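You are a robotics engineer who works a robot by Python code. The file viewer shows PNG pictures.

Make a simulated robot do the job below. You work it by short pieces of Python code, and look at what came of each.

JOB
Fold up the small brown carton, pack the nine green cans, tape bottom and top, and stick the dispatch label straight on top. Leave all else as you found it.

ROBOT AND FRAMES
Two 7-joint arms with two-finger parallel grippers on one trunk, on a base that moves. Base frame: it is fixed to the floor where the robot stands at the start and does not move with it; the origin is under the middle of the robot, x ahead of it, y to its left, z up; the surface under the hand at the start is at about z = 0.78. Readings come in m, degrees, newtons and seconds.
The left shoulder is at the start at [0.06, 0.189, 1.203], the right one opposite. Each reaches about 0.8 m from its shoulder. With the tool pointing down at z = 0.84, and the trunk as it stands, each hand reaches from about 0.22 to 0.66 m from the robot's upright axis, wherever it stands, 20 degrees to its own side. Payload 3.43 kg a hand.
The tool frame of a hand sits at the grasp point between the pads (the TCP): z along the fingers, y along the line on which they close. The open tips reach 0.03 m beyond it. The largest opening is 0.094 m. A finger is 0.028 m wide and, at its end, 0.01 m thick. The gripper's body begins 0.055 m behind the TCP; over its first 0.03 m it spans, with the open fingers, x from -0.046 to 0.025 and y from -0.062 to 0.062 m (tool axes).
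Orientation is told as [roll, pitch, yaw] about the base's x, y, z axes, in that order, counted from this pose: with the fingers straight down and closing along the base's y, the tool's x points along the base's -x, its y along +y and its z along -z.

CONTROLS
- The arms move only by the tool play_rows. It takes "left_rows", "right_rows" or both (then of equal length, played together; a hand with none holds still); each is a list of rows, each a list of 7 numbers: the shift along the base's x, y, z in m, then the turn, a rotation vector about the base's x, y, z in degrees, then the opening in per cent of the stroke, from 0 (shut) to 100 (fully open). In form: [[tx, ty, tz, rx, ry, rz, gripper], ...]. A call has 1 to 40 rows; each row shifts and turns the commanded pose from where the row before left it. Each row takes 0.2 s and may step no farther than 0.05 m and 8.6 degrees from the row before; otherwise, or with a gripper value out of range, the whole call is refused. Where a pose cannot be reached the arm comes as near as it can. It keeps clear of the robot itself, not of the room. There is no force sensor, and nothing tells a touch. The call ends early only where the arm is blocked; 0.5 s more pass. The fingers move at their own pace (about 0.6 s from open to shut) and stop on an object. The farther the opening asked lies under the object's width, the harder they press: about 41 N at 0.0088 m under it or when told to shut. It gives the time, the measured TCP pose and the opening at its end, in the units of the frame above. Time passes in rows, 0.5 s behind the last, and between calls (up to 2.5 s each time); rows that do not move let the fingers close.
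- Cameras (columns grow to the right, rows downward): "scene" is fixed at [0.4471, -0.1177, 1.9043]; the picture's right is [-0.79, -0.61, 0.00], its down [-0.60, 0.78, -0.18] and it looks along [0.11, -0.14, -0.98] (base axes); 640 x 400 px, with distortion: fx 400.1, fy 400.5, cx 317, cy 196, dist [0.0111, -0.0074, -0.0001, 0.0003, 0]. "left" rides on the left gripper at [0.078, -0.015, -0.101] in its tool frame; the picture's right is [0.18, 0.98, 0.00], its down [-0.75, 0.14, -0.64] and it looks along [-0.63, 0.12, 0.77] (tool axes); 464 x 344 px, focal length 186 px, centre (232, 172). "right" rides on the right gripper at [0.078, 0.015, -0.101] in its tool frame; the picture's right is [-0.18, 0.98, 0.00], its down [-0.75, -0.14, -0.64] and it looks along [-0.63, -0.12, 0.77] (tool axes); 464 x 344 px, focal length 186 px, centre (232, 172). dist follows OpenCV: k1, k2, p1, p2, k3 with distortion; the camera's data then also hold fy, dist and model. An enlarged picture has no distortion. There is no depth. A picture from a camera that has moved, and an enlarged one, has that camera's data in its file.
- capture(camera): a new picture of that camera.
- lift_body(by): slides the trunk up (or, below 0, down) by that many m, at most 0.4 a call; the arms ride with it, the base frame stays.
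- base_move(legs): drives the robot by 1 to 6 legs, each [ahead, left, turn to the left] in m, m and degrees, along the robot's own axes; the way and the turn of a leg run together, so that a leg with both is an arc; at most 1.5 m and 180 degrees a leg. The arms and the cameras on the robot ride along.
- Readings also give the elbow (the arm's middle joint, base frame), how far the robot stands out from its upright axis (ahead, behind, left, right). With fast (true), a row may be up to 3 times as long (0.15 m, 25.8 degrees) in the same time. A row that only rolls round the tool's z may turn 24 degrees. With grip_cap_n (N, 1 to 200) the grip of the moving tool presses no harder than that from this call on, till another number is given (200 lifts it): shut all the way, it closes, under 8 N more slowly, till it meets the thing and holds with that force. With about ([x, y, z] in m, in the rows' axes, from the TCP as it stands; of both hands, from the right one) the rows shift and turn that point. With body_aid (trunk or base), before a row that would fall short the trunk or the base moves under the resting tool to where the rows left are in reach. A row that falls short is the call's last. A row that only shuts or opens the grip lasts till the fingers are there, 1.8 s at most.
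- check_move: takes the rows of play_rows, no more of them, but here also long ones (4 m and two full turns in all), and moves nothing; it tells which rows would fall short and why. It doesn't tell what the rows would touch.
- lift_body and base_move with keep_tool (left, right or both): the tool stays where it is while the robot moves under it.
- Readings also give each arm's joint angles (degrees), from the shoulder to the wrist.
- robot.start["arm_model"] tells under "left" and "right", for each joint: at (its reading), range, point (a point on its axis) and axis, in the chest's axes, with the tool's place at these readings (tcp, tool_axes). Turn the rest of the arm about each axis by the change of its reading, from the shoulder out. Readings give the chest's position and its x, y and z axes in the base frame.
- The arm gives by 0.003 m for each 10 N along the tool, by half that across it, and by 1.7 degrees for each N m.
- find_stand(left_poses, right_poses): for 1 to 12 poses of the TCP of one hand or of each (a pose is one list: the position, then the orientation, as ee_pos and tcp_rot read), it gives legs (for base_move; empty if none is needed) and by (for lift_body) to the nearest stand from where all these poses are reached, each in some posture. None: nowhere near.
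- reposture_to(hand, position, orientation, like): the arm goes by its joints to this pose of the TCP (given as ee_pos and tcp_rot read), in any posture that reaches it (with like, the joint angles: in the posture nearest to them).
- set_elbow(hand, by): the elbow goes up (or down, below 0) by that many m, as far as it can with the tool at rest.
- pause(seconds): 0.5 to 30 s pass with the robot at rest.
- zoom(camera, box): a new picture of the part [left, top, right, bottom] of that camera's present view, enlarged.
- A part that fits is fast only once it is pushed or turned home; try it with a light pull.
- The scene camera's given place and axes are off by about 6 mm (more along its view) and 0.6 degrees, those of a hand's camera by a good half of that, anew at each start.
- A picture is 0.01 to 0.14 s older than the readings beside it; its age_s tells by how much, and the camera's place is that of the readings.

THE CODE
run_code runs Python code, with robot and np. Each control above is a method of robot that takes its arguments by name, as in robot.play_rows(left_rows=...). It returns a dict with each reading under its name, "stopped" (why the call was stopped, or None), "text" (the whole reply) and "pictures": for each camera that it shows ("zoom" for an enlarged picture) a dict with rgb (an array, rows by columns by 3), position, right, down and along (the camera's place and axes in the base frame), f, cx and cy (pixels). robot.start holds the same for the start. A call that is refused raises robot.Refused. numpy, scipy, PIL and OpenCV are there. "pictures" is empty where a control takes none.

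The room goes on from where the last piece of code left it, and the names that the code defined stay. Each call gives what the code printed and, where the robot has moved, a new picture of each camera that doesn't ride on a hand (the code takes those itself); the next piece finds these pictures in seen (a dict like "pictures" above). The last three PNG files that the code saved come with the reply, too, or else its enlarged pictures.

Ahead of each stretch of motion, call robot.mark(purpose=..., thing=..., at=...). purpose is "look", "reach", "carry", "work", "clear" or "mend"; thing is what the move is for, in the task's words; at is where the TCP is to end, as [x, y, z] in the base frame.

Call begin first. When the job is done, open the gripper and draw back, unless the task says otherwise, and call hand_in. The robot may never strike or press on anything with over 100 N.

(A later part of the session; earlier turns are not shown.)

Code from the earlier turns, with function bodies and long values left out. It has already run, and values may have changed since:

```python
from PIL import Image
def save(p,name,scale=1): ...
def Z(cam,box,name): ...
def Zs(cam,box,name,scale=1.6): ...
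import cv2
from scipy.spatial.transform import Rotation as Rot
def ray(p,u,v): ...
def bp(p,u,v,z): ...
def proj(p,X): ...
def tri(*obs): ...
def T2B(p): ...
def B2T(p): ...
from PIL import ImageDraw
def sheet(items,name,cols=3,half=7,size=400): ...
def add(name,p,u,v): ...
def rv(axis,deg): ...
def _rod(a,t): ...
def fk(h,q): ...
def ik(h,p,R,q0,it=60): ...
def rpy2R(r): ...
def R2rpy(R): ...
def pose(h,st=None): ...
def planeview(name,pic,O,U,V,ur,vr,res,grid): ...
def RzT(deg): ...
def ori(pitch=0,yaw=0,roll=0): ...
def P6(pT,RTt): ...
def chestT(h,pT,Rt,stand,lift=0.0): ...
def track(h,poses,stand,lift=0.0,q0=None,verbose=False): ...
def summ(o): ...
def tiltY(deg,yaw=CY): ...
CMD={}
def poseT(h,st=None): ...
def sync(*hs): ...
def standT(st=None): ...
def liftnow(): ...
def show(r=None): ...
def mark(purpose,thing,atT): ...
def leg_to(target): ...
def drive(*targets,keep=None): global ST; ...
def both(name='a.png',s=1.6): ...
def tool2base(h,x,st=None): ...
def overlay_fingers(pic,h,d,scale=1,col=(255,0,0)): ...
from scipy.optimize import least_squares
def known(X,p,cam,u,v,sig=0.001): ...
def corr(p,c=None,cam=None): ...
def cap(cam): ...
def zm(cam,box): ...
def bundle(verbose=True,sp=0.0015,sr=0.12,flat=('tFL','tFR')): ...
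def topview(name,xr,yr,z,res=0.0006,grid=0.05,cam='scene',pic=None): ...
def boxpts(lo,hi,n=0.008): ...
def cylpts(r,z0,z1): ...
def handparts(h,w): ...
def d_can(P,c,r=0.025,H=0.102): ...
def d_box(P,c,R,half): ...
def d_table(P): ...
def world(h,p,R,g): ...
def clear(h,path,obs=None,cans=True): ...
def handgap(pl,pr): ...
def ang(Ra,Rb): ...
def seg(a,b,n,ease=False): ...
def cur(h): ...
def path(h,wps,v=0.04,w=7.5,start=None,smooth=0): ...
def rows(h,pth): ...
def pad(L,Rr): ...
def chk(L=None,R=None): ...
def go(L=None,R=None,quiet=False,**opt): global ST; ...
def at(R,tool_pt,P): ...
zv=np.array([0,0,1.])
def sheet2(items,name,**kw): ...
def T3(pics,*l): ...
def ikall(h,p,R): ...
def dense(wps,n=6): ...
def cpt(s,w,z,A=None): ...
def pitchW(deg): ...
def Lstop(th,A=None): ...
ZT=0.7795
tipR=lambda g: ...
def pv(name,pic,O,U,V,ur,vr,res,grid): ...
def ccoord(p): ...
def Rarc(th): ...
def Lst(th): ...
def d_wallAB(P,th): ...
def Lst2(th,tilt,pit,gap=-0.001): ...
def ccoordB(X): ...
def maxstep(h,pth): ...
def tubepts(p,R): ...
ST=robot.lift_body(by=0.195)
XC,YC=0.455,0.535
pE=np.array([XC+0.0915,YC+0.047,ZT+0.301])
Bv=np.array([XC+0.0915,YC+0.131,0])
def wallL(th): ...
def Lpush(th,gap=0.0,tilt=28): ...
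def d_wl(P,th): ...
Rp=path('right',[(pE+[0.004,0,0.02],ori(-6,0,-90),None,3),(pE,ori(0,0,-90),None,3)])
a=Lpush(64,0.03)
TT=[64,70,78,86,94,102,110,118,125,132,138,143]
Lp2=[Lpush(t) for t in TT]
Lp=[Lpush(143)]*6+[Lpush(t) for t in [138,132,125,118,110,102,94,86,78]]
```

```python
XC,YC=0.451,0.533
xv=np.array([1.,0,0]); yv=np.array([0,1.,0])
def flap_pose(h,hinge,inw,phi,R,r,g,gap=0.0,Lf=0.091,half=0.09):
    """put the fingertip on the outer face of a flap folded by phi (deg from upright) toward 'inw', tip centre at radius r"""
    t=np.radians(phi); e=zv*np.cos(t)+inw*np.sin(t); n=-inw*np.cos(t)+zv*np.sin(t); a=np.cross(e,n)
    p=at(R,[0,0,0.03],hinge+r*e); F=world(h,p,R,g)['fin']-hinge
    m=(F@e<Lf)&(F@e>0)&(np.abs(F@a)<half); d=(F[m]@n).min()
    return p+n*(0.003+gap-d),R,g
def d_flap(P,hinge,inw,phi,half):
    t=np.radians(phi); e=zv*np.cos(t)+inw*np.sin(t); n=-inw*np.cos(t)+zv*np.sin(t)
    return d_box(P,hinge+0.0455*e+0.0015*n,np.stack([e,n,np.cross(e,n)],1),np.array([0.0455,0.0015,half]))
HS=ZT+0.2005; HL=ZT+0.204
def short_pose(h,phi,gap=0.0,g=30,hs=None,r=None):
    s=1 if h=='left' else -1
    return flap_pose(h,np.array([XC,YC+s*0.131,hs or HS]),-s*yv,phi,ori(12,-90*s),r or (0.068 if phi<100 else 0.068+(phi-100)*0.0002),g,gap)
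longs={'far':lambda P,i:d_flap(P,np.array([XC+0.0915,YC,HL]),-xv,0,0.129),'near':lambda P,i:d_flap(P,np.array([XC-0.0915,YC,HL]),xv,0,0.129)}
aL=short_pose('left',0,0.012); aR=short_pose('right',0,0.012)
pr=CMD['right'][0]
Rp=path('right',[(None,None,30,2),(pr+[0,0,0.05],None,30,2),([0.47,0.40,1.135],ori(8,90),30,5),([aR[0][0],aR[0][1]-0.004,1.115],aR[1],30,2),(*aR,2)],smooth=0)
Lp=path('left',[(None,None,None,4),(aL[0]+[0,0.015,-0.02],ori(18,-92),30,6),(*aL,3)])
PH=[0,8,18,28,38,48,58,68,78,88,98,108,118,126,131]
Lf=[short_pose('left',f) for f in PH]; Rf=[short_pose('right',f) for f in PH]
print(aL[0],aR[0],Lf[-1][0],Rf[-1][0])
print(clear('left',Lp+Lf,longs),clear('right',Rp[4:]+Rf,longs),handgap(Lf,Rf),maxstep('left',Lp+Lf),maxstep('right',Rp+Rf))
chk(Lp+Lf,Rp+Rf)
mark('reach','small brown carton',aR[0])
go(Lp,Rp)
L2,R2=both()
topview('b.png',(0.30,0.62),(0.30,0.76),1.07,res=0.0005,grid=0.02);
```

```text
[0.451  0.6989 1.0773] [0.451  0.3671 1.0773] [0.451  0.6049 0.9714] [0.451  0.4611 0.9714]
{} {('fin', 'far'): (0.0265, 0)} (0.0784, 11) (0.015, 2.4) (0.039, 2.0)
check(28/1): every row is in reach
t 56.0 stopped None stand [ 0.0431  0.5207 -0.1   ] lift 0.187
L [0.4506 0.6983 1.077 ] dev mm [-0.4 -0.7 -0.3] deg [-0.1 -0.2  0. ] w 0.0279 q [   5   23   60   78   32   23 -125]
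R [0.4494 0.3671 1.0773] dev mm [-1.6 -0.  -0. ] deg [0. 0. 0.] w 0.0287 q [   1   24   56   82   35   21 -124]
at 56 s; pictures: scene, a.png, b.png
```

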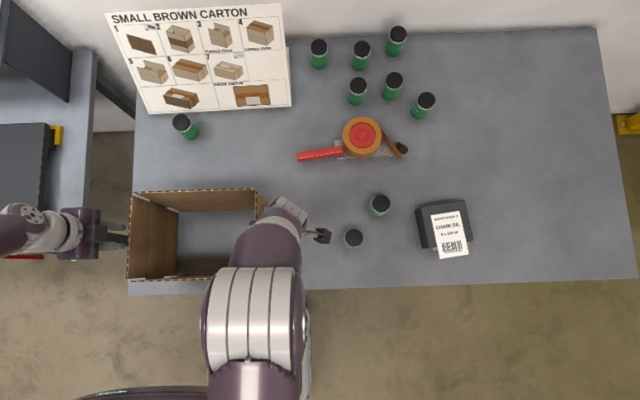

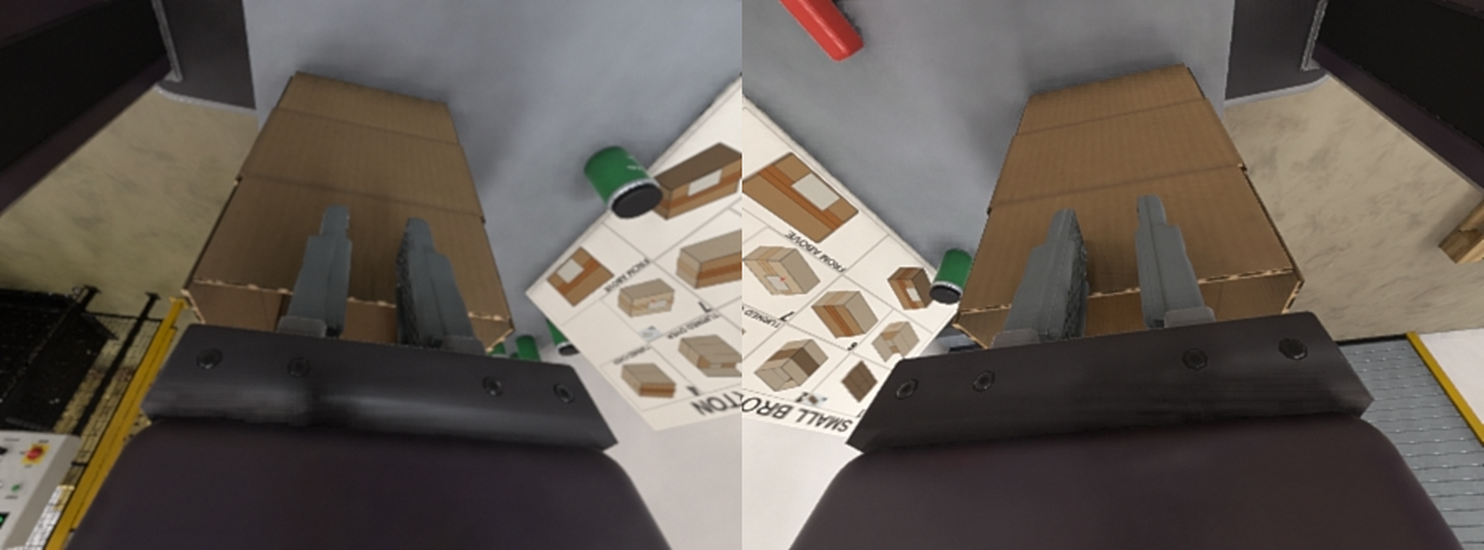

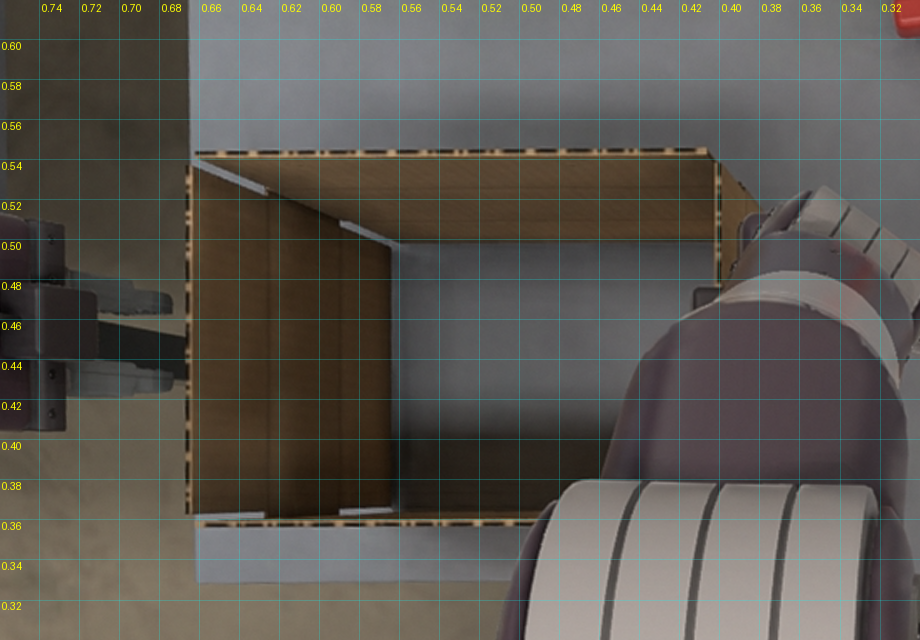

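```python
mark('work','small brown carton',Rf[-1][0])
go(Lf[:10],Rf[:10])
L2,R2=both()
topview('b.png',(0.30,0.62),(0.30,0.76),1.0,res=0.0005,grid=0.02);
```

```text
t 58.5 stopped None stand [ 0.0431  0.5207 -0.1   ] lift 0.185
L [0.4498 0.602  1.0192] dev mm [-1.2 -0.5  2.1] deg [ 0.1 -0.2  0. ] w 0.0282 q [ -11   33   62   68   41   18 -119]
R [0.4485 0.4624 1.019 ] dev mm [-2.5 -1.1  1.9] deg [ 0.  -0.2  0.2] w 0.0287 q [ -14   36   58   70   44   17 -118]
at 58 s; pictures: scene, a.png, b.png
```

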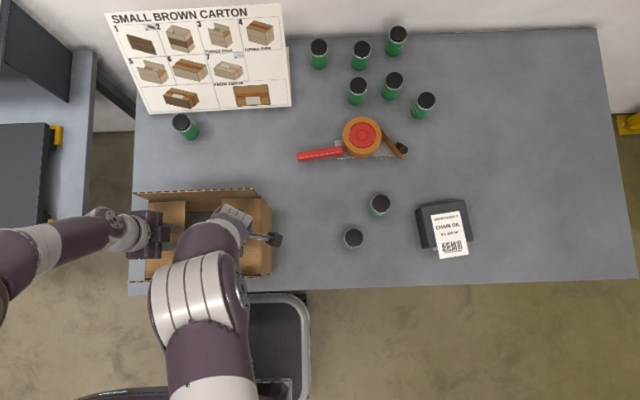

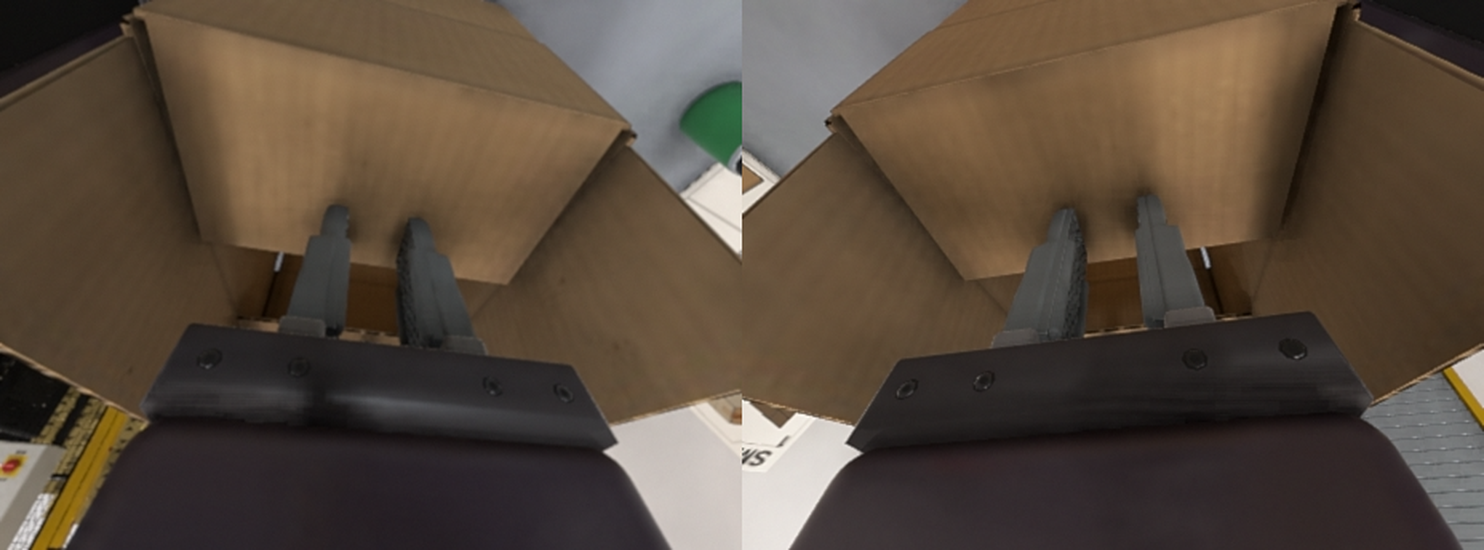

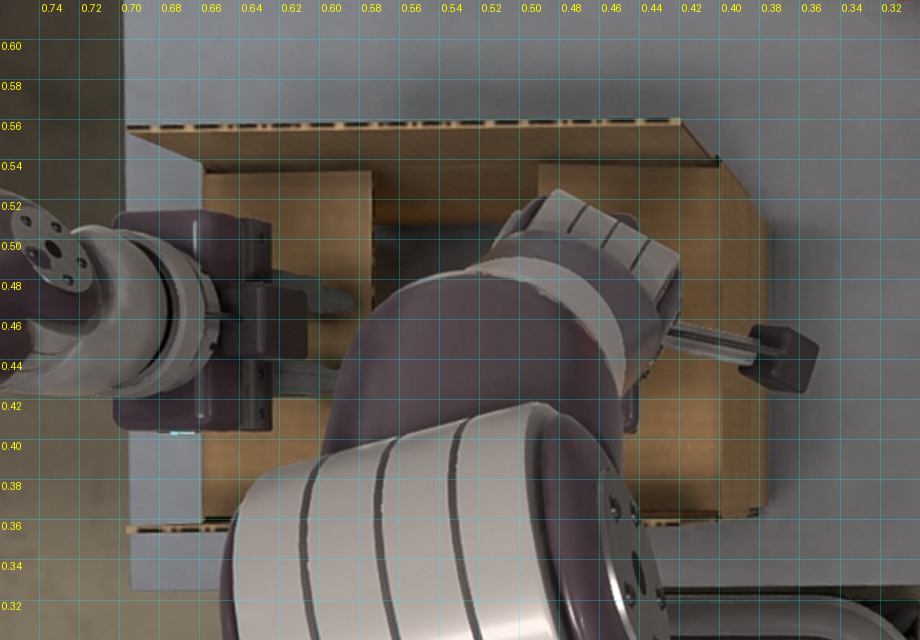

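```python
upL=path('left',[([XC,YC+0.075,1.03],None,None,3),([XC-0.01,YC+0.085,1.11],ori(20,-90),10,3)],start=Lf[-1])
upR=path('right',[([XC,YC-0.075,1.03],None,None,3),([XC+0.01,YC-0.085,1.11],ori(20,90),10,3)],start=Rf[-1])
go(Lf[10:]+[Lf[-1]]*5,Rf[10:]+[Rf[-1]]*5)
mark('clear','small brown carton',upR[-1][0])
go(upL,upR)
L2,R2=both()
topview('b.png',(0.30,0.62),(0.30,0.76),1.0,res=0.0005,grid=0.02);
```

```text
t 60.6 stopped None stand [ 0.0431  0.5207 -0.1   ] lift 0.188
L [0.449  0.6043 0.9733] dev mm [-2.  -0.6  1.9] deg [-0.  -0.3  0.1] w 0.0281 q [ -10   42   65   58   44   17 -123]
R [0.4482 0.4598 0.9725] dev mm [-2.8 -1.3  1.1] deg [ 0.2 -0.1  0.1] w 0.0287 q [ -14   44   62   60   47   16 -122]
t 62.3 stopped None stand [ 0.043   0.5207 -0.1   ] lift 0.190
L [0.4396 0.6184 1.1116] dev mm [-1.4  0.4  1.6] deg [ 0.4 -0.3 -0.1] w 0.0101 q [  -4   14   66   78   45   28 -128]
R [0.4582 0.4475 1.1103] dev mm [-2.8 -0.5  0.3] deg [ 0.  -0.4 -0.1] w 0.0086 q [  -7   18   62   75   45   29 -123]
at 62 s; pictures: scene, a.png, b.png
```

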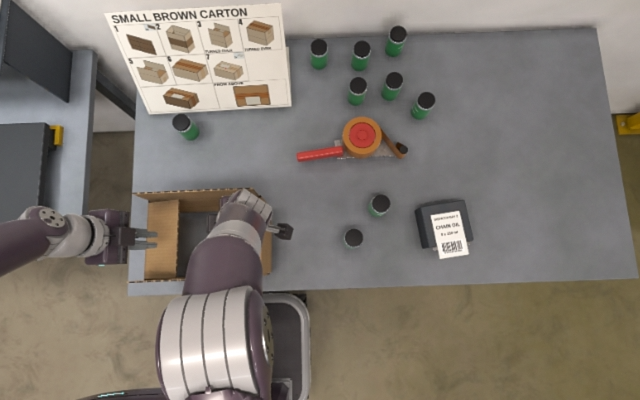

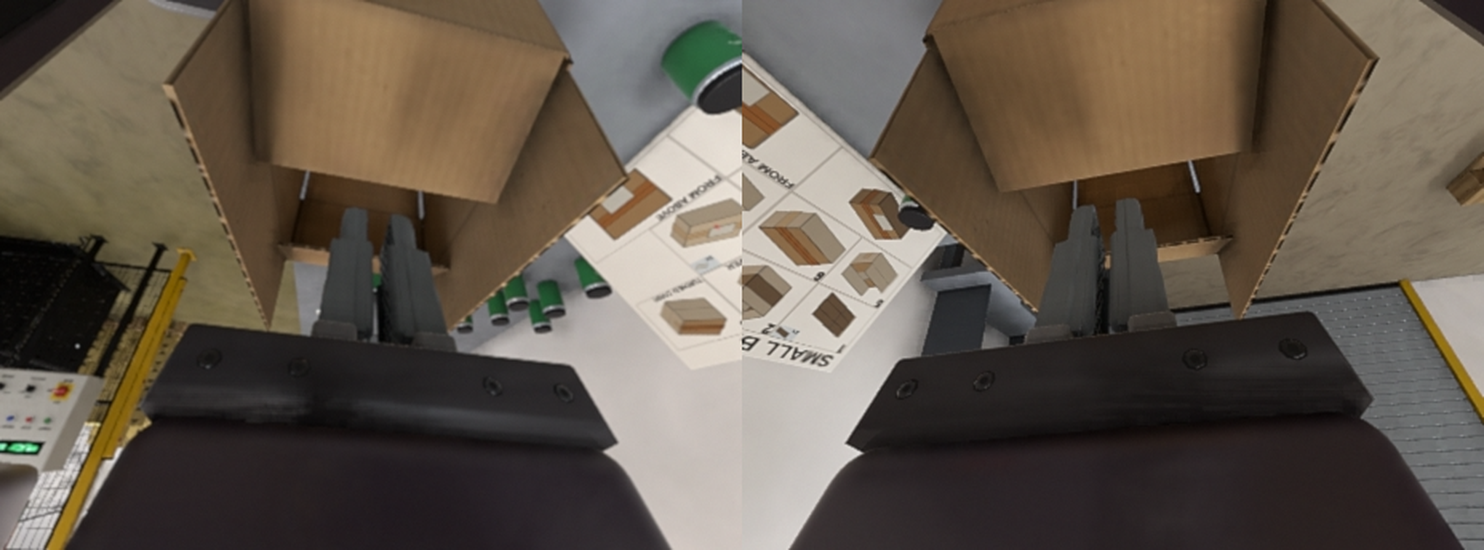

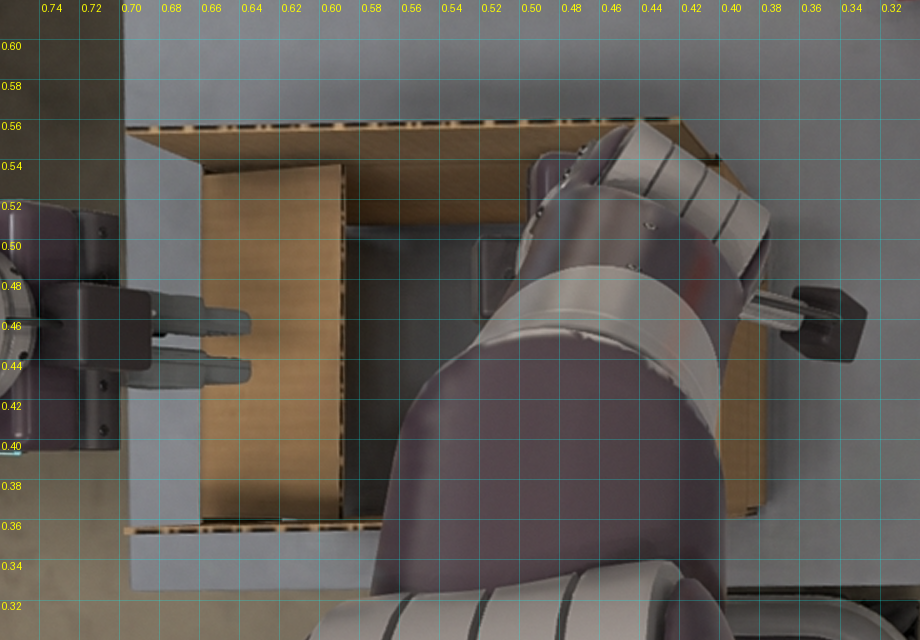

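```python
XC,YC=0.450,0.532
def long_pose(h,phi,gap=0.0,hl=None,r=0.07):
    s=1 if h=='left' else -1
    return flap_pose(h,np.array([XC-s*0.0915,YC+s*0.004,hl or HL]),s*xv,phi,ori(34,-90*s),r,0,gap,half=0.13)
aL=long_pose('left',0,0.012); aR=long_pose('right',0,0.012)
Lp=path('left',[([0.39,YC+0.05,1.125],ori(28,-90),0,3),([aL[0][0]-0.004,aL[0][1]+0.01,1.115],aL[1],0,2),(*aL,3)])
Rp=path('right',[([0.51,YC-0.05,1.125],ori(28,90),0,3),([aR[0][0]+0.004,aR[0][1]-0.01,1.115],aR[1],0,2),(*aR,3)])
PH=[0,8,18,28,38,48,58,66,74,81,86,89]
Lf=[long_pose('left',f) for f in PH]; Rf=[long_pose('right',f) for f in PH]
longs={'far':lambda P,i:d_flap(P,np.array([XC+0.0915,YC,HL]),-xv,0,0.129),'near':lambda P,i:d_flap(P,np.array([XC-0.0915,YC,HL]),xv,0,0.129)}
print(clear('left',Lp,longs),clear('right',Rp,longs),handgap(Lp+Lf,Rp+Rf),maxstep('left',Lp+Lf),maxstep('right',Rp+Rf))
lf={'far':lambda P,i:d_flap(P,np.array([XC+0.0915,YC,HL]),-xv,PH[i],0.129),'near':lambda P,i:d_flap(P,np.array([XC-0.0915,YC,HL]),xv,PH[i],0.129)}
print(clear('left',Lf,lf),clear('right',Rf,lf))
chk(Lp+Lf,Rp+Rf)
for h,pp in (('left',Lp+Lf),('right',Rp+Rf)):
    o=track(h,[(p,R) for p,R,g in pp],standT(),liftnow(),ST[h+'_joint angles']); print(summ(o),np.round(o[7][0]),np.round(o[-1][0]))
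```

```text
{('fin', 'near'): (0.012, 7)} {('fin', 'far'): (0.012, 7)} (0.0202, 19) (0.035, 3.0) (0.035, 3.0)
{('fin', 'near'): (-0.0, 11), ('fin', 'far'): (0.0123, 11)} {('fin', 'far'): (-0.0, 11), ('fin', 'near'): (0.0123, 11)}
check(20/1): every row is in reach
err 0.000 margin 4 [ -11.    2.   90.   82.   91.   33. -168.] [  -7.   31.   82.   50.   72.   36. -149.]
err 0.000 margin 9 [  -8.   56.   33.   56.   53.   44. -125.] [ -10.   39.   74.   43.   65.   37. -138.]
at 62 s; pictures: scene
```

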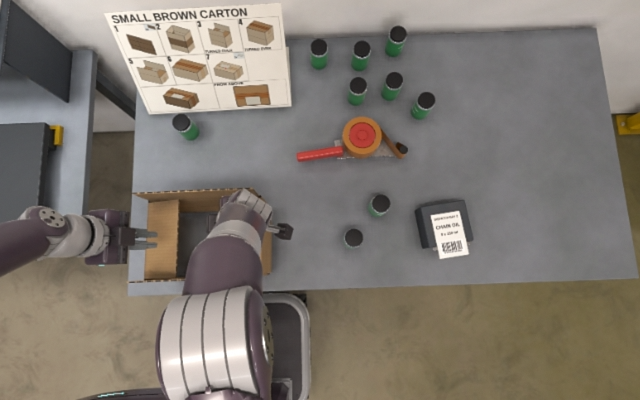

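```python
mark('reach','small brown carton',aR[0])
go(Lp,Rp,quiet=True)
mark('work','small brown carton',Rf[-1][0])
go(Lf[:7],Rf[:7])
L2,R2=both()
topview('b.png',(0.30,0.62),(0.30,0.76),1.0,res=0.0005,grid=0.02);
```

```text
STOPPED time: 66.4
left_ee_pos: [0.6543, 0.0764, 1.0792]
left_tcp_rot: [-2.9, -33.4, -140.4]
left_gripper_width: 0.0
left_joint angles: [-9.5, 9.6, 79.3, 81.5, 80.0, 33.8, -158.3]
left_elbow: [0.7039, 0.2108, 1.5114]
right_ee_pos: [0.7374, -0.0961, 1.0836]
right_tcp_rot: [-4.5, -33.0, 40.3]
right_gripper_width: 0.0
right_joint angles: [-8.7, 38.9, 54.5, 54.7, 59.3, 37.7, -130.9]
right_elbow: [0.5118, -0.0381, 1.4665]
left joints allow a turn about the tool's z of: [20.0, -360.0]
right joints allow a turn about the tool's z of: [320.0, -50.0]
trunk travel left (down, up): [-0.961, 0.029]
robot x, y, heading: [0.4297, 0.2972, -50.7]
stands out: [0.544, 0.261, 0.265, 0.263]
chest position: [0.4313, 0.2976, 1.3871]
chest axes: [[0.6349, -0.7726, -0.001], [0.7726, 0.6349, -0.0004], [0.001, -0.0005, 1.0]]
stopped in row 6 (left hand): the arm was blocked; the commanded pose is now the measured one
t 66.4 stopped stopped in row 6 (left hand): the arm was blocked; the commanded pose is now the measured one stand [ 0.0431  0.5207 -0.1   ] lift 0.185
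L [0.3563 0.5541 1.0792] dev mm [-53.7   1.3  21.1] deg [ 0.6  2.4 -1.4] w 0.0 q [ -10   10   79   82   80   34 -158]
R [0.5423 0.5088 1.0836] dev mm [52.3 -2.4 25.5] deg [-1.  -3.8 -1.6] w 0.0 q [  -9   39   54   55   59   38 -131]
at 66 s; pictures: scene, a.png, b.png
```

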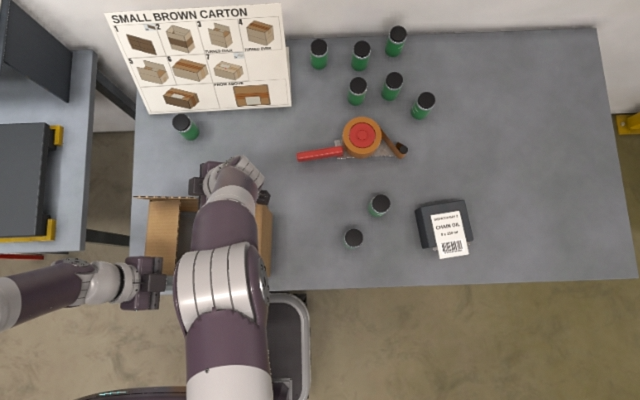

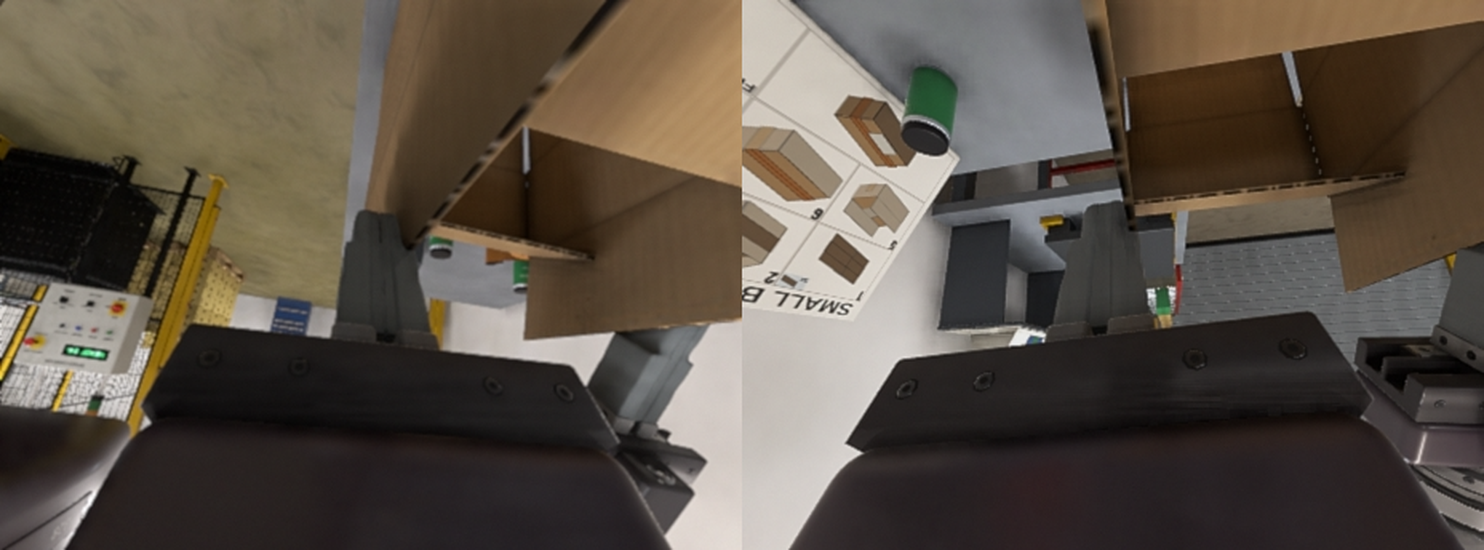

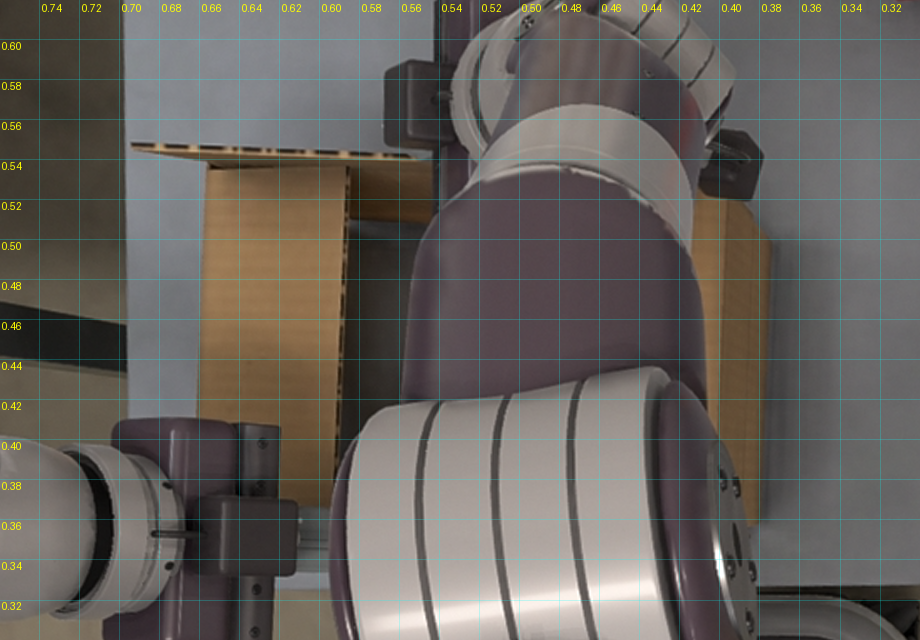

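```python
sync()
_go=go
def go(L=None,R=None,quiet=False,**opt):
    s=_go(L,R,quiet=quiet,**opt)
    if s: sync(*[h for h,pp in (('left',L),('right',R)) if pp]); raise RuntimeError('stopped')
def long_pose(h,phi,gap=0.0,hl=None,r=0.07,dy=0.004,tilt=34):
    s=1 if h=='left' else -1
    return flap_pose(h,np.array([XC-s*0.0915,YC+s*dy,hl or HL]),s*xv,phi,ori(tilt,-90*s),r,0,gap,half=0.13)
aL=long_pose('left',0,0.014,dy=0.08,tilt=26)
pl,pr=CMD['left'][0],CMD['right'][0]
Lp=path('left',[(pl+[-0.02,0,0],ori(33,-90),0,2),(*aL,4)])
hov=np.array([XC+0.045,YC,1.075])
Rp=path('right',[(pr+[0.02,0,0.005],ori(33,90),0,2),(pr+[0.02,0,0.05],ori(27,85),0,2),([XC+0.07,YC-0.01,1.14],ori(10,45),60,6),(hov+[0,0,0.045],ori(0,0),100,7),(hov,None,100,2)])
longs={'far':lambda P,i:d_flap(P,np.array([XC+0.0915,YC,HL]),-xv,0,0.129),'near':lambda P,i:d_flap(P,np.array([XC-0.0915,YC,HL]),xv,0,0.129)}
a,b=pad(Lp,Rp)
print(clear('left',Lp,longs),clear('right',Rp[1:],longs),handgap(a,b),maxstep('left',Lp),maxstep('right',Rp)); chk(Lp,Rp)
```

```text
{('fin', 'near'): (-0.0007, 0)} {('fin', 'far'): (0.0062, 0)} (0.0617, 18) (0.018, 1.7) (0.023, 7.2)
check(19/1): every row is in reach
at 66 s; pictures: scene
```

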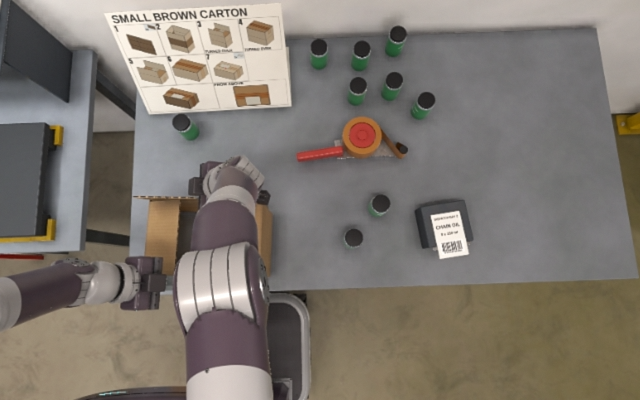

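```python
mark('mend','small brown carton',hov)
go(Lp,Rp)
L2,R2=both()
topview('b.png',(0.30,0.62),(0.30,0.76),1.0,res=0.0005,grid=0.02);
topview('c.png',(0.40,0.58),(0.42,0.64),1.022,res=0.0003,grid=0.01,cam='right');
```

```text
t 71.3 stopped None stand [ 0.0431  0.5207 -0.1   ] lift 0.185
L [0.3273 0.6255 1.0805] dev mm [1.8 0.3 0. ] deg [-0.1 -0.5  0.4] w 0.0 q [   1   -2   86   90   78   27 -167]
R [0.4931 0.5321 1.0765] dev mm [-1.9  0.1  1.5] deg [ 0.8 -0.5 -0.1] w 0.0941 q [-27  44  32  75   1  27  26]
at 71 s; pictures: scene, a.png, b.png, c.png
```

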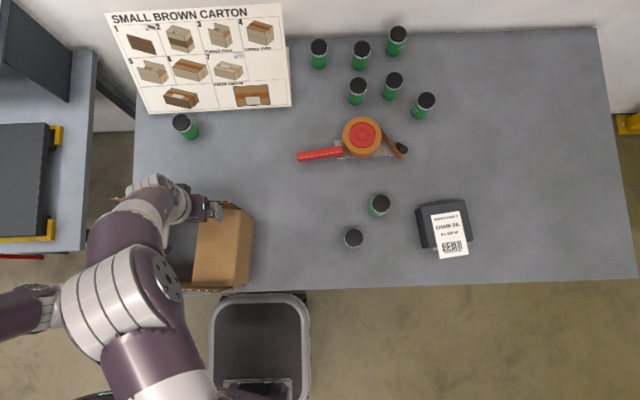

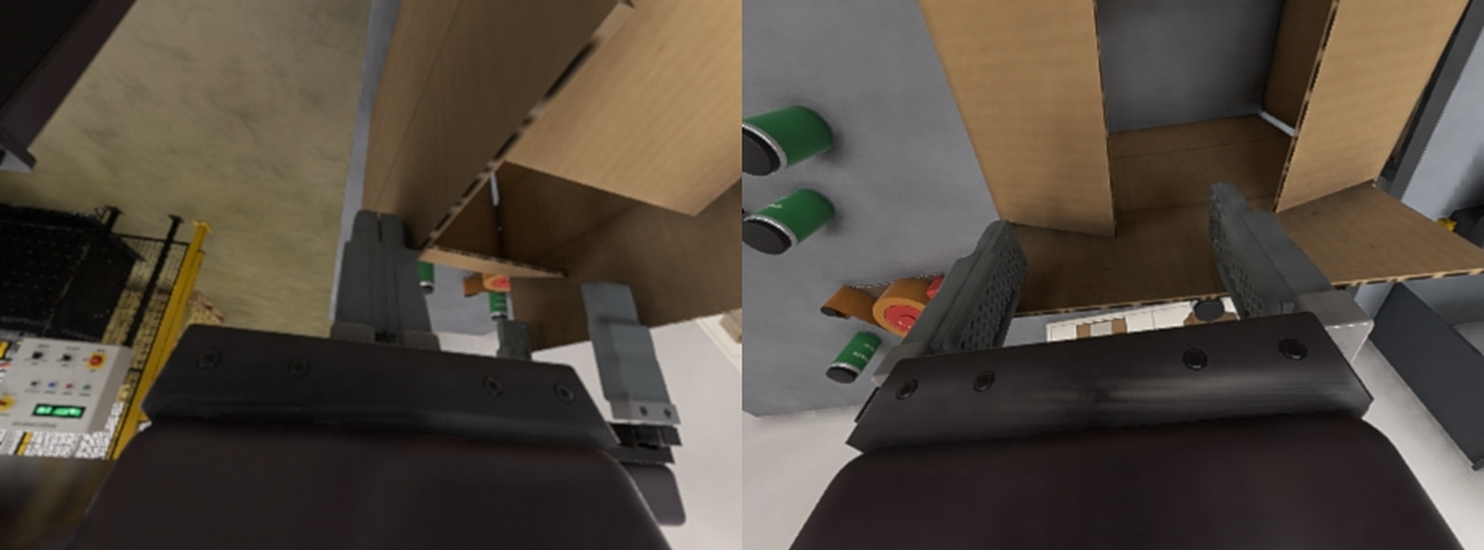

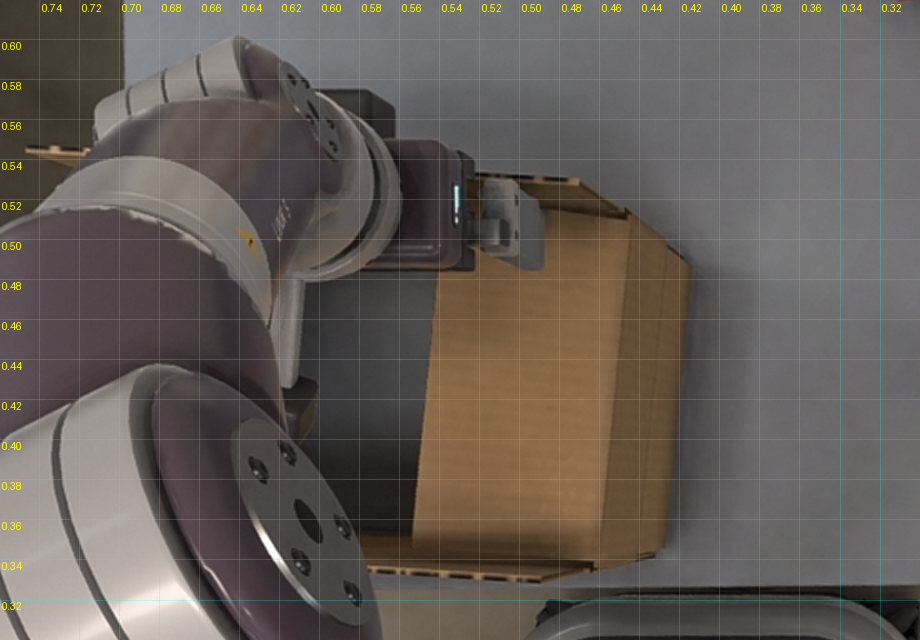

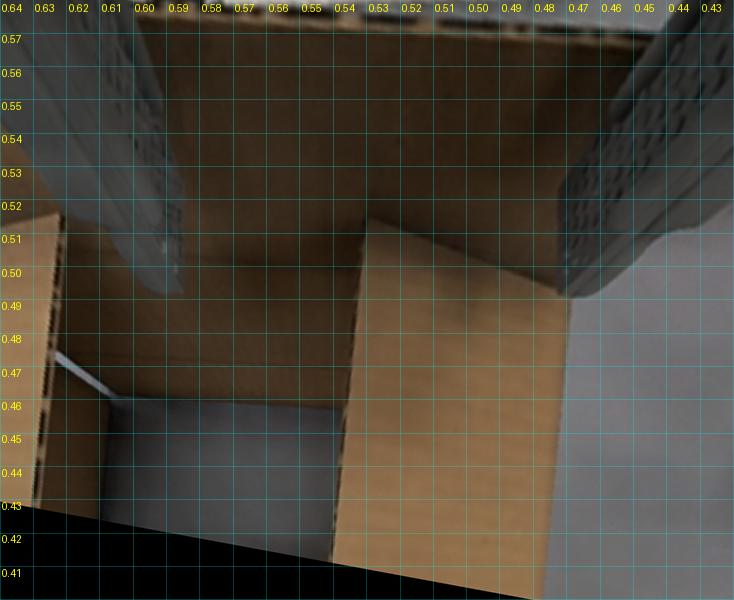

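```python
from scipy.ndimage import map_coordinates, gaussian_filter
BX=dict(x=0.43,y=0.585,yaw=-3.,skew=-2.,z0=0.0908,tN=0.,tF=0.,tL=64.,tR=62.,bN=0.,bF=0.,bL=0.,bR=0.,ax=0.0925,ay=0.1325,rx=0.,ry=0.)
def quads(b):
    ey=RzT(b['yaw'])[:,1]; ex=RzT(b['yaw']+b['skew'])[:,0]; nx=RzT(b['yaw'])[:,0]; ny=RzT(b['yaw']+b['skew'])[:,1]
    c=np.array([b['x'],b['y'],ZT+b['z0']]); Q={}
    for k,ctr,al,nn,hw,hf,lo,hi in (('N',-b['ax']*ex,ey,-nx,b['ay']+.001,b['ay']-.0045,0,.1142),('F',b['ax']*ex,ey,nx,b['ay']+.001,b['ay']-.0045,0,.1142),
                              ('L',b['ay']*ey,ex,ny,b['ax']+.001,b['ax']-.0055,.0044,.1097),('R',-b['ay']*ey,ex,-ny,b['ax']+.001,b['ax']-.0055,.0044,.1097)):
        o=c+ctr; Q['w'+k]=np.array([o-hw*al+lo*zv,o+hw*al+lo*zv,o+hw*al+hi*zv,o-hw*al+hi*zv])
        for f,z,s in (('t',hi,1),('b',lo,-1)):
            t=np.radians(b[f+k]); e=s*zv*np.cos(t)-nn*np.sin(t); n=nn*np.cos(t)+s*zv*np.sin(t); h0=o+z*zv+0.0015*(n-nn)
            Q[f+k]=np.array([h0-hf*al,h0+hf*al,h0+hf*al+.091*e,h0-hf*al+.091*e])
    if b['rx'] or b['ry']:
        M=Rot.from_rotvec(np.radians([b['rx'],b['ry'],0])).as_matrix(); m=c+0.057*zv; Q={k:(v-m)@M.T+m for k,v in Q.items()}
    return Q
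def samples(b,n=14):
    P=[];D=[];I=[];own=[]
    for k,q in quads(b).items():
        for j in ((1,3) if k[0]=='w' else (0,1,2,3)):
            if j==0 and abs(b[k])<25: on=False
            else: on=True
            a,c=q[j],q[(j+1)%4]
            for s in np.linspace(.06,.94,n): P.append(a+(c-a)*s);D.append((c-a)/np.linalg.norm(c-a));I.append((q.mean(0)-(a+c)/2));own.append(on)
    return np.array(P),np.array(D),np.array(I),np.array(own)
def visible(b,P,o):
    vis=np.ones(len(P),bool); d=P-o; L=np.linalg.norm(d,axis=1)
    for q in quads(b).values():
        u=q[1]-q[0];v=q[3]-q[0];n=np.cross(u,v); t=((q[0]-o)@n)/(d@n+1e-12); X=o+d*t[:,None]-q[0]
        s1=X@u/(u@u);s2=X@v/(v@v); vis&=~((t>0)&((1-t)*L>0.007)&(s1>0)&(s1<1)&(s2>0)&(s2<1))
    return vis
def cardmask(rgb):
    h=cv2.cvtColor(rgb,cv2.COLOR_RGB2HSV).astype(float); return (h[...,0]>7)&(h[...,0]<20)&(h[...,1]>85)&(h[...,2]>25)
def boxpics(b,cams):
    out=[]
    for c in cams:
        f=cap(c); X=T2B(np.vstack(list(quads(b).values()))); ok=(X-f['position'])@f['along']>0.02; uv=proj(f,X[ok]); H,W=f['rgb'].shape[:2]
        out.append(zm(c,[max(0,uv[:,0].min()-12),max(0,uv[:,1].min()-12),min(W,uv[:,0].max()+12),min(H,uv[:,1].max()+12)]))
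    return out
def drawbox(b,pics,name,H=520):
    ims=[]
    for p in pics:
        k=H/p['rgb'].shape[0]; im=Image.fromarray(p['rgb']); im=im.resize((int(im.width*k),H),Image.LANCZOS); d=ImageDraw.Draw(im)
        P,D,I,on=samples(b,20); o=B2T(p['position']); m=visible(b,P,o)&((T2B(P)-p['position'])@p['along']>0.02)
        for u,v in proj(p,T2B(P[m]))*k: d.ellipse([u-1,v-1,u+1,v+1],fill=(0,255,255))
        ims.append(np.array(im))
    Image.fromarray(np.hstack(ims)).save(name)
def fitbox(b,free,cams=('scene','left','right'),name='a.png',rng=(0.012,0.008,0.005,0.003,0.003),pics=None,H=430):
    b=dict(b); pics=pics or boxpics(b,cams); x0=np.array([b[k] for k in free]); sc=np.array([0.001 if k in('x','y','z0','ax','ay') else 0.5 for k in free])
    G=[(gaussian_filter(np.log(p['rgb'].astype(float)+12),(1,1,0)),cardmask(p['rgb'])) for p in pics]
    for r in rng:
        P,D,I,on=samples(b); meas=[]
        for p,(g,cm) in zip(pics,G):
            o=B2T(p['position']); z=(T2B(P)-p['position'])@p['along']; m=visible(b,P,o)&on&(z>0.03); idx=np.where(m)[0]
            uv=proj(p,T2B(P[idx])); t=proj(p,T2B(P[idx]+0.002*D[idx]))-uv; t/=np.linalg.norm(t,axis=1)[:,None]+1e-9; nrm=np.stack([-t[:,1],t[:,0]],1); Hh,Ww=cm.shape
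            for i,a,nn in zip(idx,uv,nrm):
                if not(3<a[0]<Ww-3 and 3<a[1]<Hh-3): continue
                k=p['f']/z[i]; s=np.arange(-max(3,r*k),max(3,r*k)+.1,.5); X=a+s[:,None]*nn-.5
                prof=np.stack([map_coordinates(g[...,c],[X[:,1],X[:,0]],order=1,mode='nearest') for c in range(3)],1)
                c=map_coordinates(cm.astype(float),[X[:,1],X[:,0]],order=0,mode='nearest')
                gr=np.linalg.norm(np.gradient(prof,axis=0),axis=1)*np.exp(-.5*(s/(r*k*.8+2))**2)*(np.convolve(c,np.ones(11),'same')>0)
                j=gr.argmax()
                if gr[j]>0.02 and 0<j<len(s)-1: meas.append((p,i,a+s[j]*nn,nn,k))
        grp=[(p,np.array([m[1] for m in meas if m[0] is p],int),np.array([m[2] for m in meas if m[0] is p]),np.array([m[3] for m in meas if m[0] is p]),np.array([m[4] for m in meas if m[0] is p])) for p in pics]
        def res(x):
            bb=dict(b); bb.update(zip(free,x*sc)); PP=samples(bb)[0]
            return np.concatenate([((proj(p,T2B(PP[i]))-u)*n).sum(1)/k/0.001 for p,i,u,n,k in grp if len(i)]+[(x-x0/sc)*0.03])
        s=least_squares(res,np.array([b[k] for k in free])/sc,loss='cauchy',f_scale=max(1.5,r*300),max_nfev=15); b.update(zip(free,s.x*sc))
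    print({k:round(float(b[k]),4 if k in('x','y','z0','ax','ay') else 1) for k in free},'n',[len(g[1]) for g in grp],'med mm %.1f'%np.median(np.abs(s.fun)))
    if name: drawbox(b,pics,name,H)
    return b
BX=fitbox(BX,['x','y','yaw','skew','tN','tF','tL','tR','ax','ay','z0'])
```

```text
{'x': 0.4352, 'y': 0.5882, 'yaw': -3.9, 'skew': -1.6, 'tN': -0.2, 'tF': 1.9, 'tL': 67.2, 'tR': 66.7, 'ax': 0.0922, 'ay': 0.1319, 'z0': 0.0869} n [212, 128, 126] med mm 0.7
at 71 s; pictures: a.png
```

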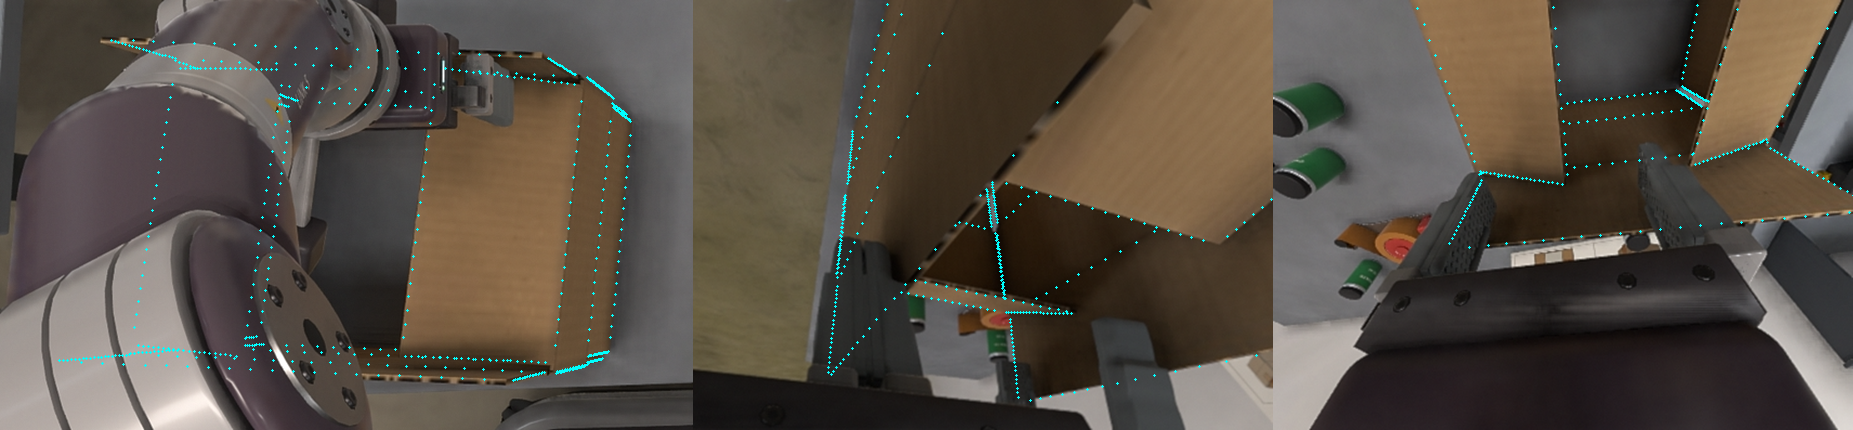

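```python
BX.update(tN=-8,z0=0.09)
BX=fitbox(BX,['x','y','yaw','skew','tN','tF','tL','tR','ax','ay','z0','bN','bF','bL','bR','rx','ry'],H=500)
```

```text
{'x': 0.4353, 'y': 0.5884, 'yaw': -3.9, 'skew': -1.5, 'tN': -0.1, 'tF': 1.9, 'tL': 67.3, 'tR': 66.6, 'ax': 0.0924, 'ay': 0.1317, 'z0': 0.0869, 'bN': -0.0, 'bF': 1.4, 'bL': 0.3, 'bR': -0.4, 'rx': -0.2, 'ry': -0.1} n [208, 128, 113] med mm 0.5
at 71 s; pictures: none, as the robot has not moved
```

View /workdir/runs/start0/a.png

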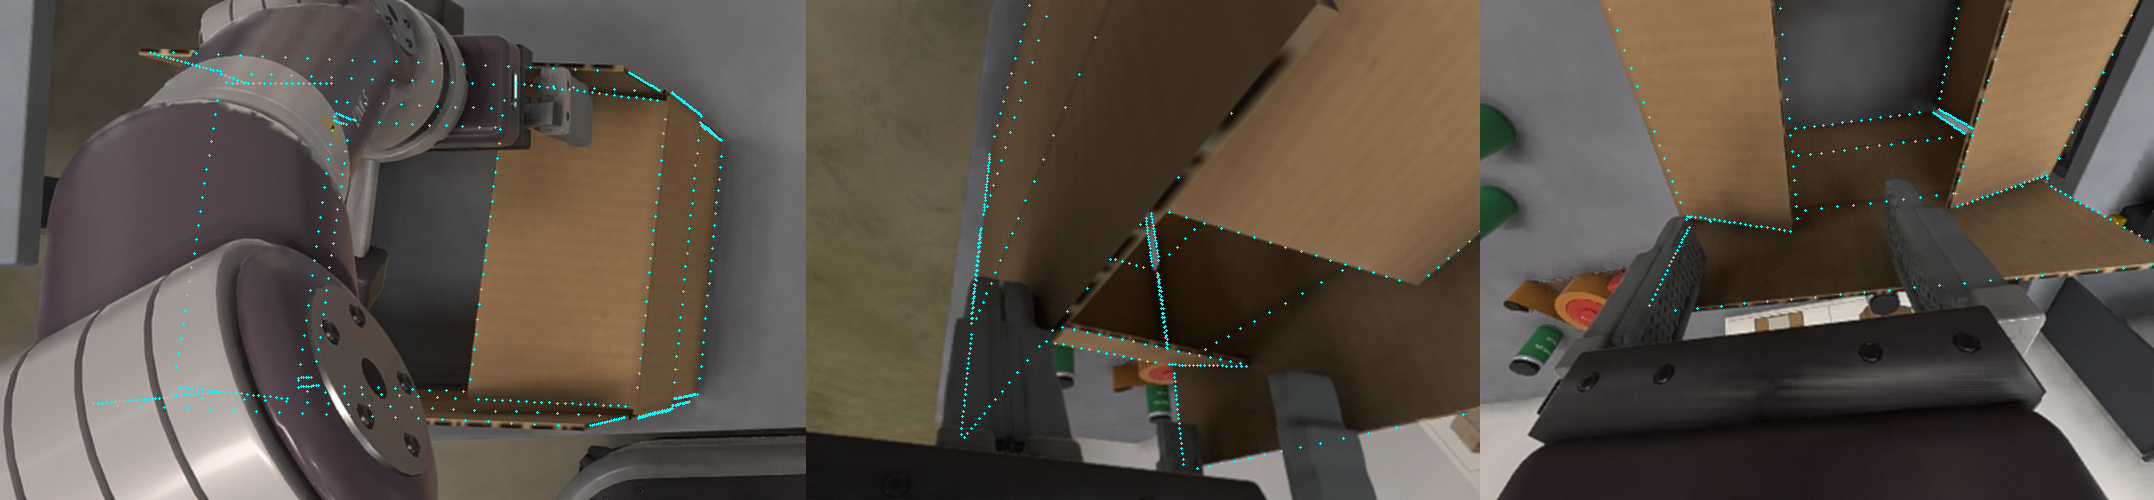

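```python
def bframe(b=None):
    b=b or BX; return np.array([b['x'],b['y'],0]),RzT(b['yaw']+b['skew'])[:,0],RzT(b['yaw'])[:,1],RzT(b['yaw'])[:,0]
def bpt(x,y,z,b=None): c,ex,ey,nx=bframe(b); return c+x*ex+y*ey+[0,0,z]
def hS(b=None): return ZT+(b or BX)['z0']+0.1097
def hL(b=None): return ZT+(b or BX)['z0']+0.1142
def long_pose(h,side,phi,gap=0.0,r=0.07,dy=0.0,tilt=26,g=0):
    s=1 if h=='left' else -1; c,ex,ey,nx=bframe(); k=-1 if side=='N' else 1
    return flap_pose(h,bpt(k*0.091,dy,hL()),-k*nx,phi,ori(tilt,BX['yaw']-90*s),r,g,gap,half=0.2)
def d_quads(P,b,keys=None):
    best=9
    for k,q in quads(b).items():
        if keys and k not in keys: continue
        u=q[1]-q[0];v=q[3]-q[0];n=np.cross(u,v);M=np.stack([u/np.linalg.norm(u),v/np.linalg.norm(v),n/np.linalg.norm(n)],1)
        best=min(best,d_box(P,q.mean(0),M,np.array([np.linalg.norm(u)/2,np.linalg.norm(v)/2,0.0015])))
    return best
Rh=ori(0,BX['yaw']+BX['skew']); pH=bpt(0.04,0,hS()+0.003+0.03)
aL=long_pose('left','N',0,0.012,dy=0.088)
pl=CMD['left'][0]
Lp=path('left',[(pl+[-0.012,0,0],None,0,2),(*aL,4)])
Rp=path('right',[(None,None,None,2),(pH+[0,0,0.055],Rh,100,5),(pH+[0,0,0.03],None,100,3),(pH+[0,0,0.001],None,100,3)])
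a,b=pad(Lp,Rp)
ob={'box':lambda P,i:d_quads(P,BX,('tN','tF'))}
print(clear('left',Lp,ob),clear('right',Rp,ob),handgap(a,b))
PH=[0,8,16,26,36,46,56,66,74,81,86]
Lf=[long_pose('left','N',f,dy=0.088) for f in PH]
print(handgap(Lf,[Rp[-1]]*20)); chk(Lp+[Lp[-1]]*7+Lf,Rp)
mark('work','small brown carton',pH)
go(Lp,Rp)
L2,R2=both('a.png')
```

```text
{('fin', 'box'): (0.0092, 0)} {('fin', 'box'): (0.0057, 1), ('body', 'box'): (0.0164, 12)} (0.0621, 0)
(0.0424, 10)
check(24/1): every row is in reach
t 75.0 stopped None stand [ 0.0431  0.5207 -0.1   ] lift 0.183
L [0.3218 0.7009 1.0767] dev mm [ 1.1  0.8 -0.8] deg [-0.1 -0.6  0.4] w 0.0 q [  20    2   83   88   56   30 -168]
R [0.4722 0.5834 1.0092] dev mm [-3.  -1.3 -0.9] deg [ 0.6 -0.4 -0.1] w 0.094 q [-34  57  30  67   0  25  39]
at 75 s; pictures: scene, a.png
```

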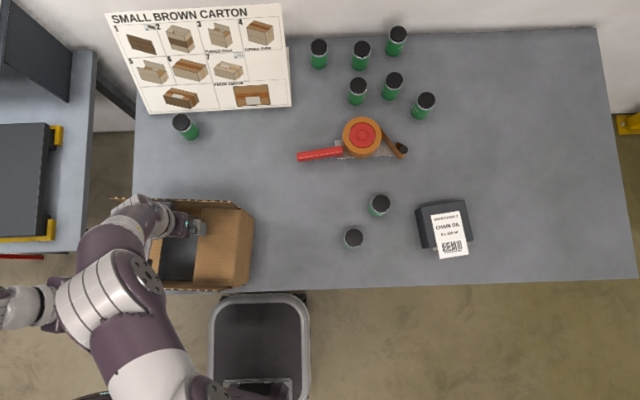

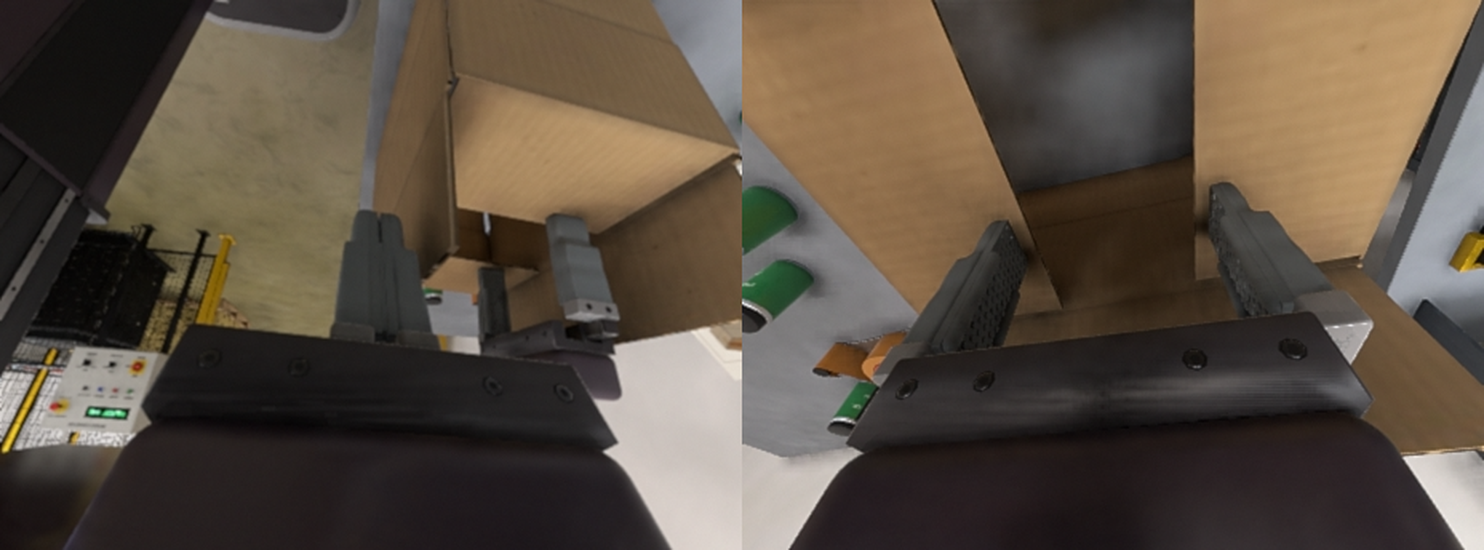

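```python
PH=[0,6,14,24,35,46,56,66,74,81,86]; RR_=[0.082,0.079,0.075,0.07,0.066,0.064,0.064,0.064,0.064,0.064,0.064]
Lf=[long_pose('left','N',f,dy=0.085,r=r) for f,r in zip(PH,RR_)]
Rp=path('right',[(pH+[0,0,-0.011],None,100,2)])
mark('work','small brown carton',Lf[-1][0])
go([long_pose('left','N',0,0.006,dy=0.085,r=0.082)]+Lf[:5],Rp)
BX.update(tL=100,tR=100,tN=33)
BX=fitbox(BX,['x','y','yaw','skew','tN','tF','tL','tR','z0','rx','ry'],name='a.png')
```

```text
t 76.7 stopped None stand [ 0.043   0.5207 -0.1   ] lift 0.184
L [0.3773 0.6926 1.0735] dev mm [ 0.1 -0.5  3.5] deg [-0.2 -0.4  0.5] w 0.0 q [  15   12   75   80   52   32 -158]
R [0.472  0.5835 0.999 ] dev mm [-3.1 -1.1  0.9] deg [ 0.5 -0.8  0. ] w 0.0941 q [-34  59  30  66   0  25  39]
{'x': 0.4477, 'y': 0.5888, 'yaw': -7.4, 'skew': 0.7, 'tN': 23.5, 'tF': 1.0, 'tL': 96.5, 'tR': 99.6, 'z0': 0.0881, 'rx': -0.5, 'ry': 0.2} n [192, 168, 48] med mm 0.6
at 77 s; pictures: scene, a.png
```

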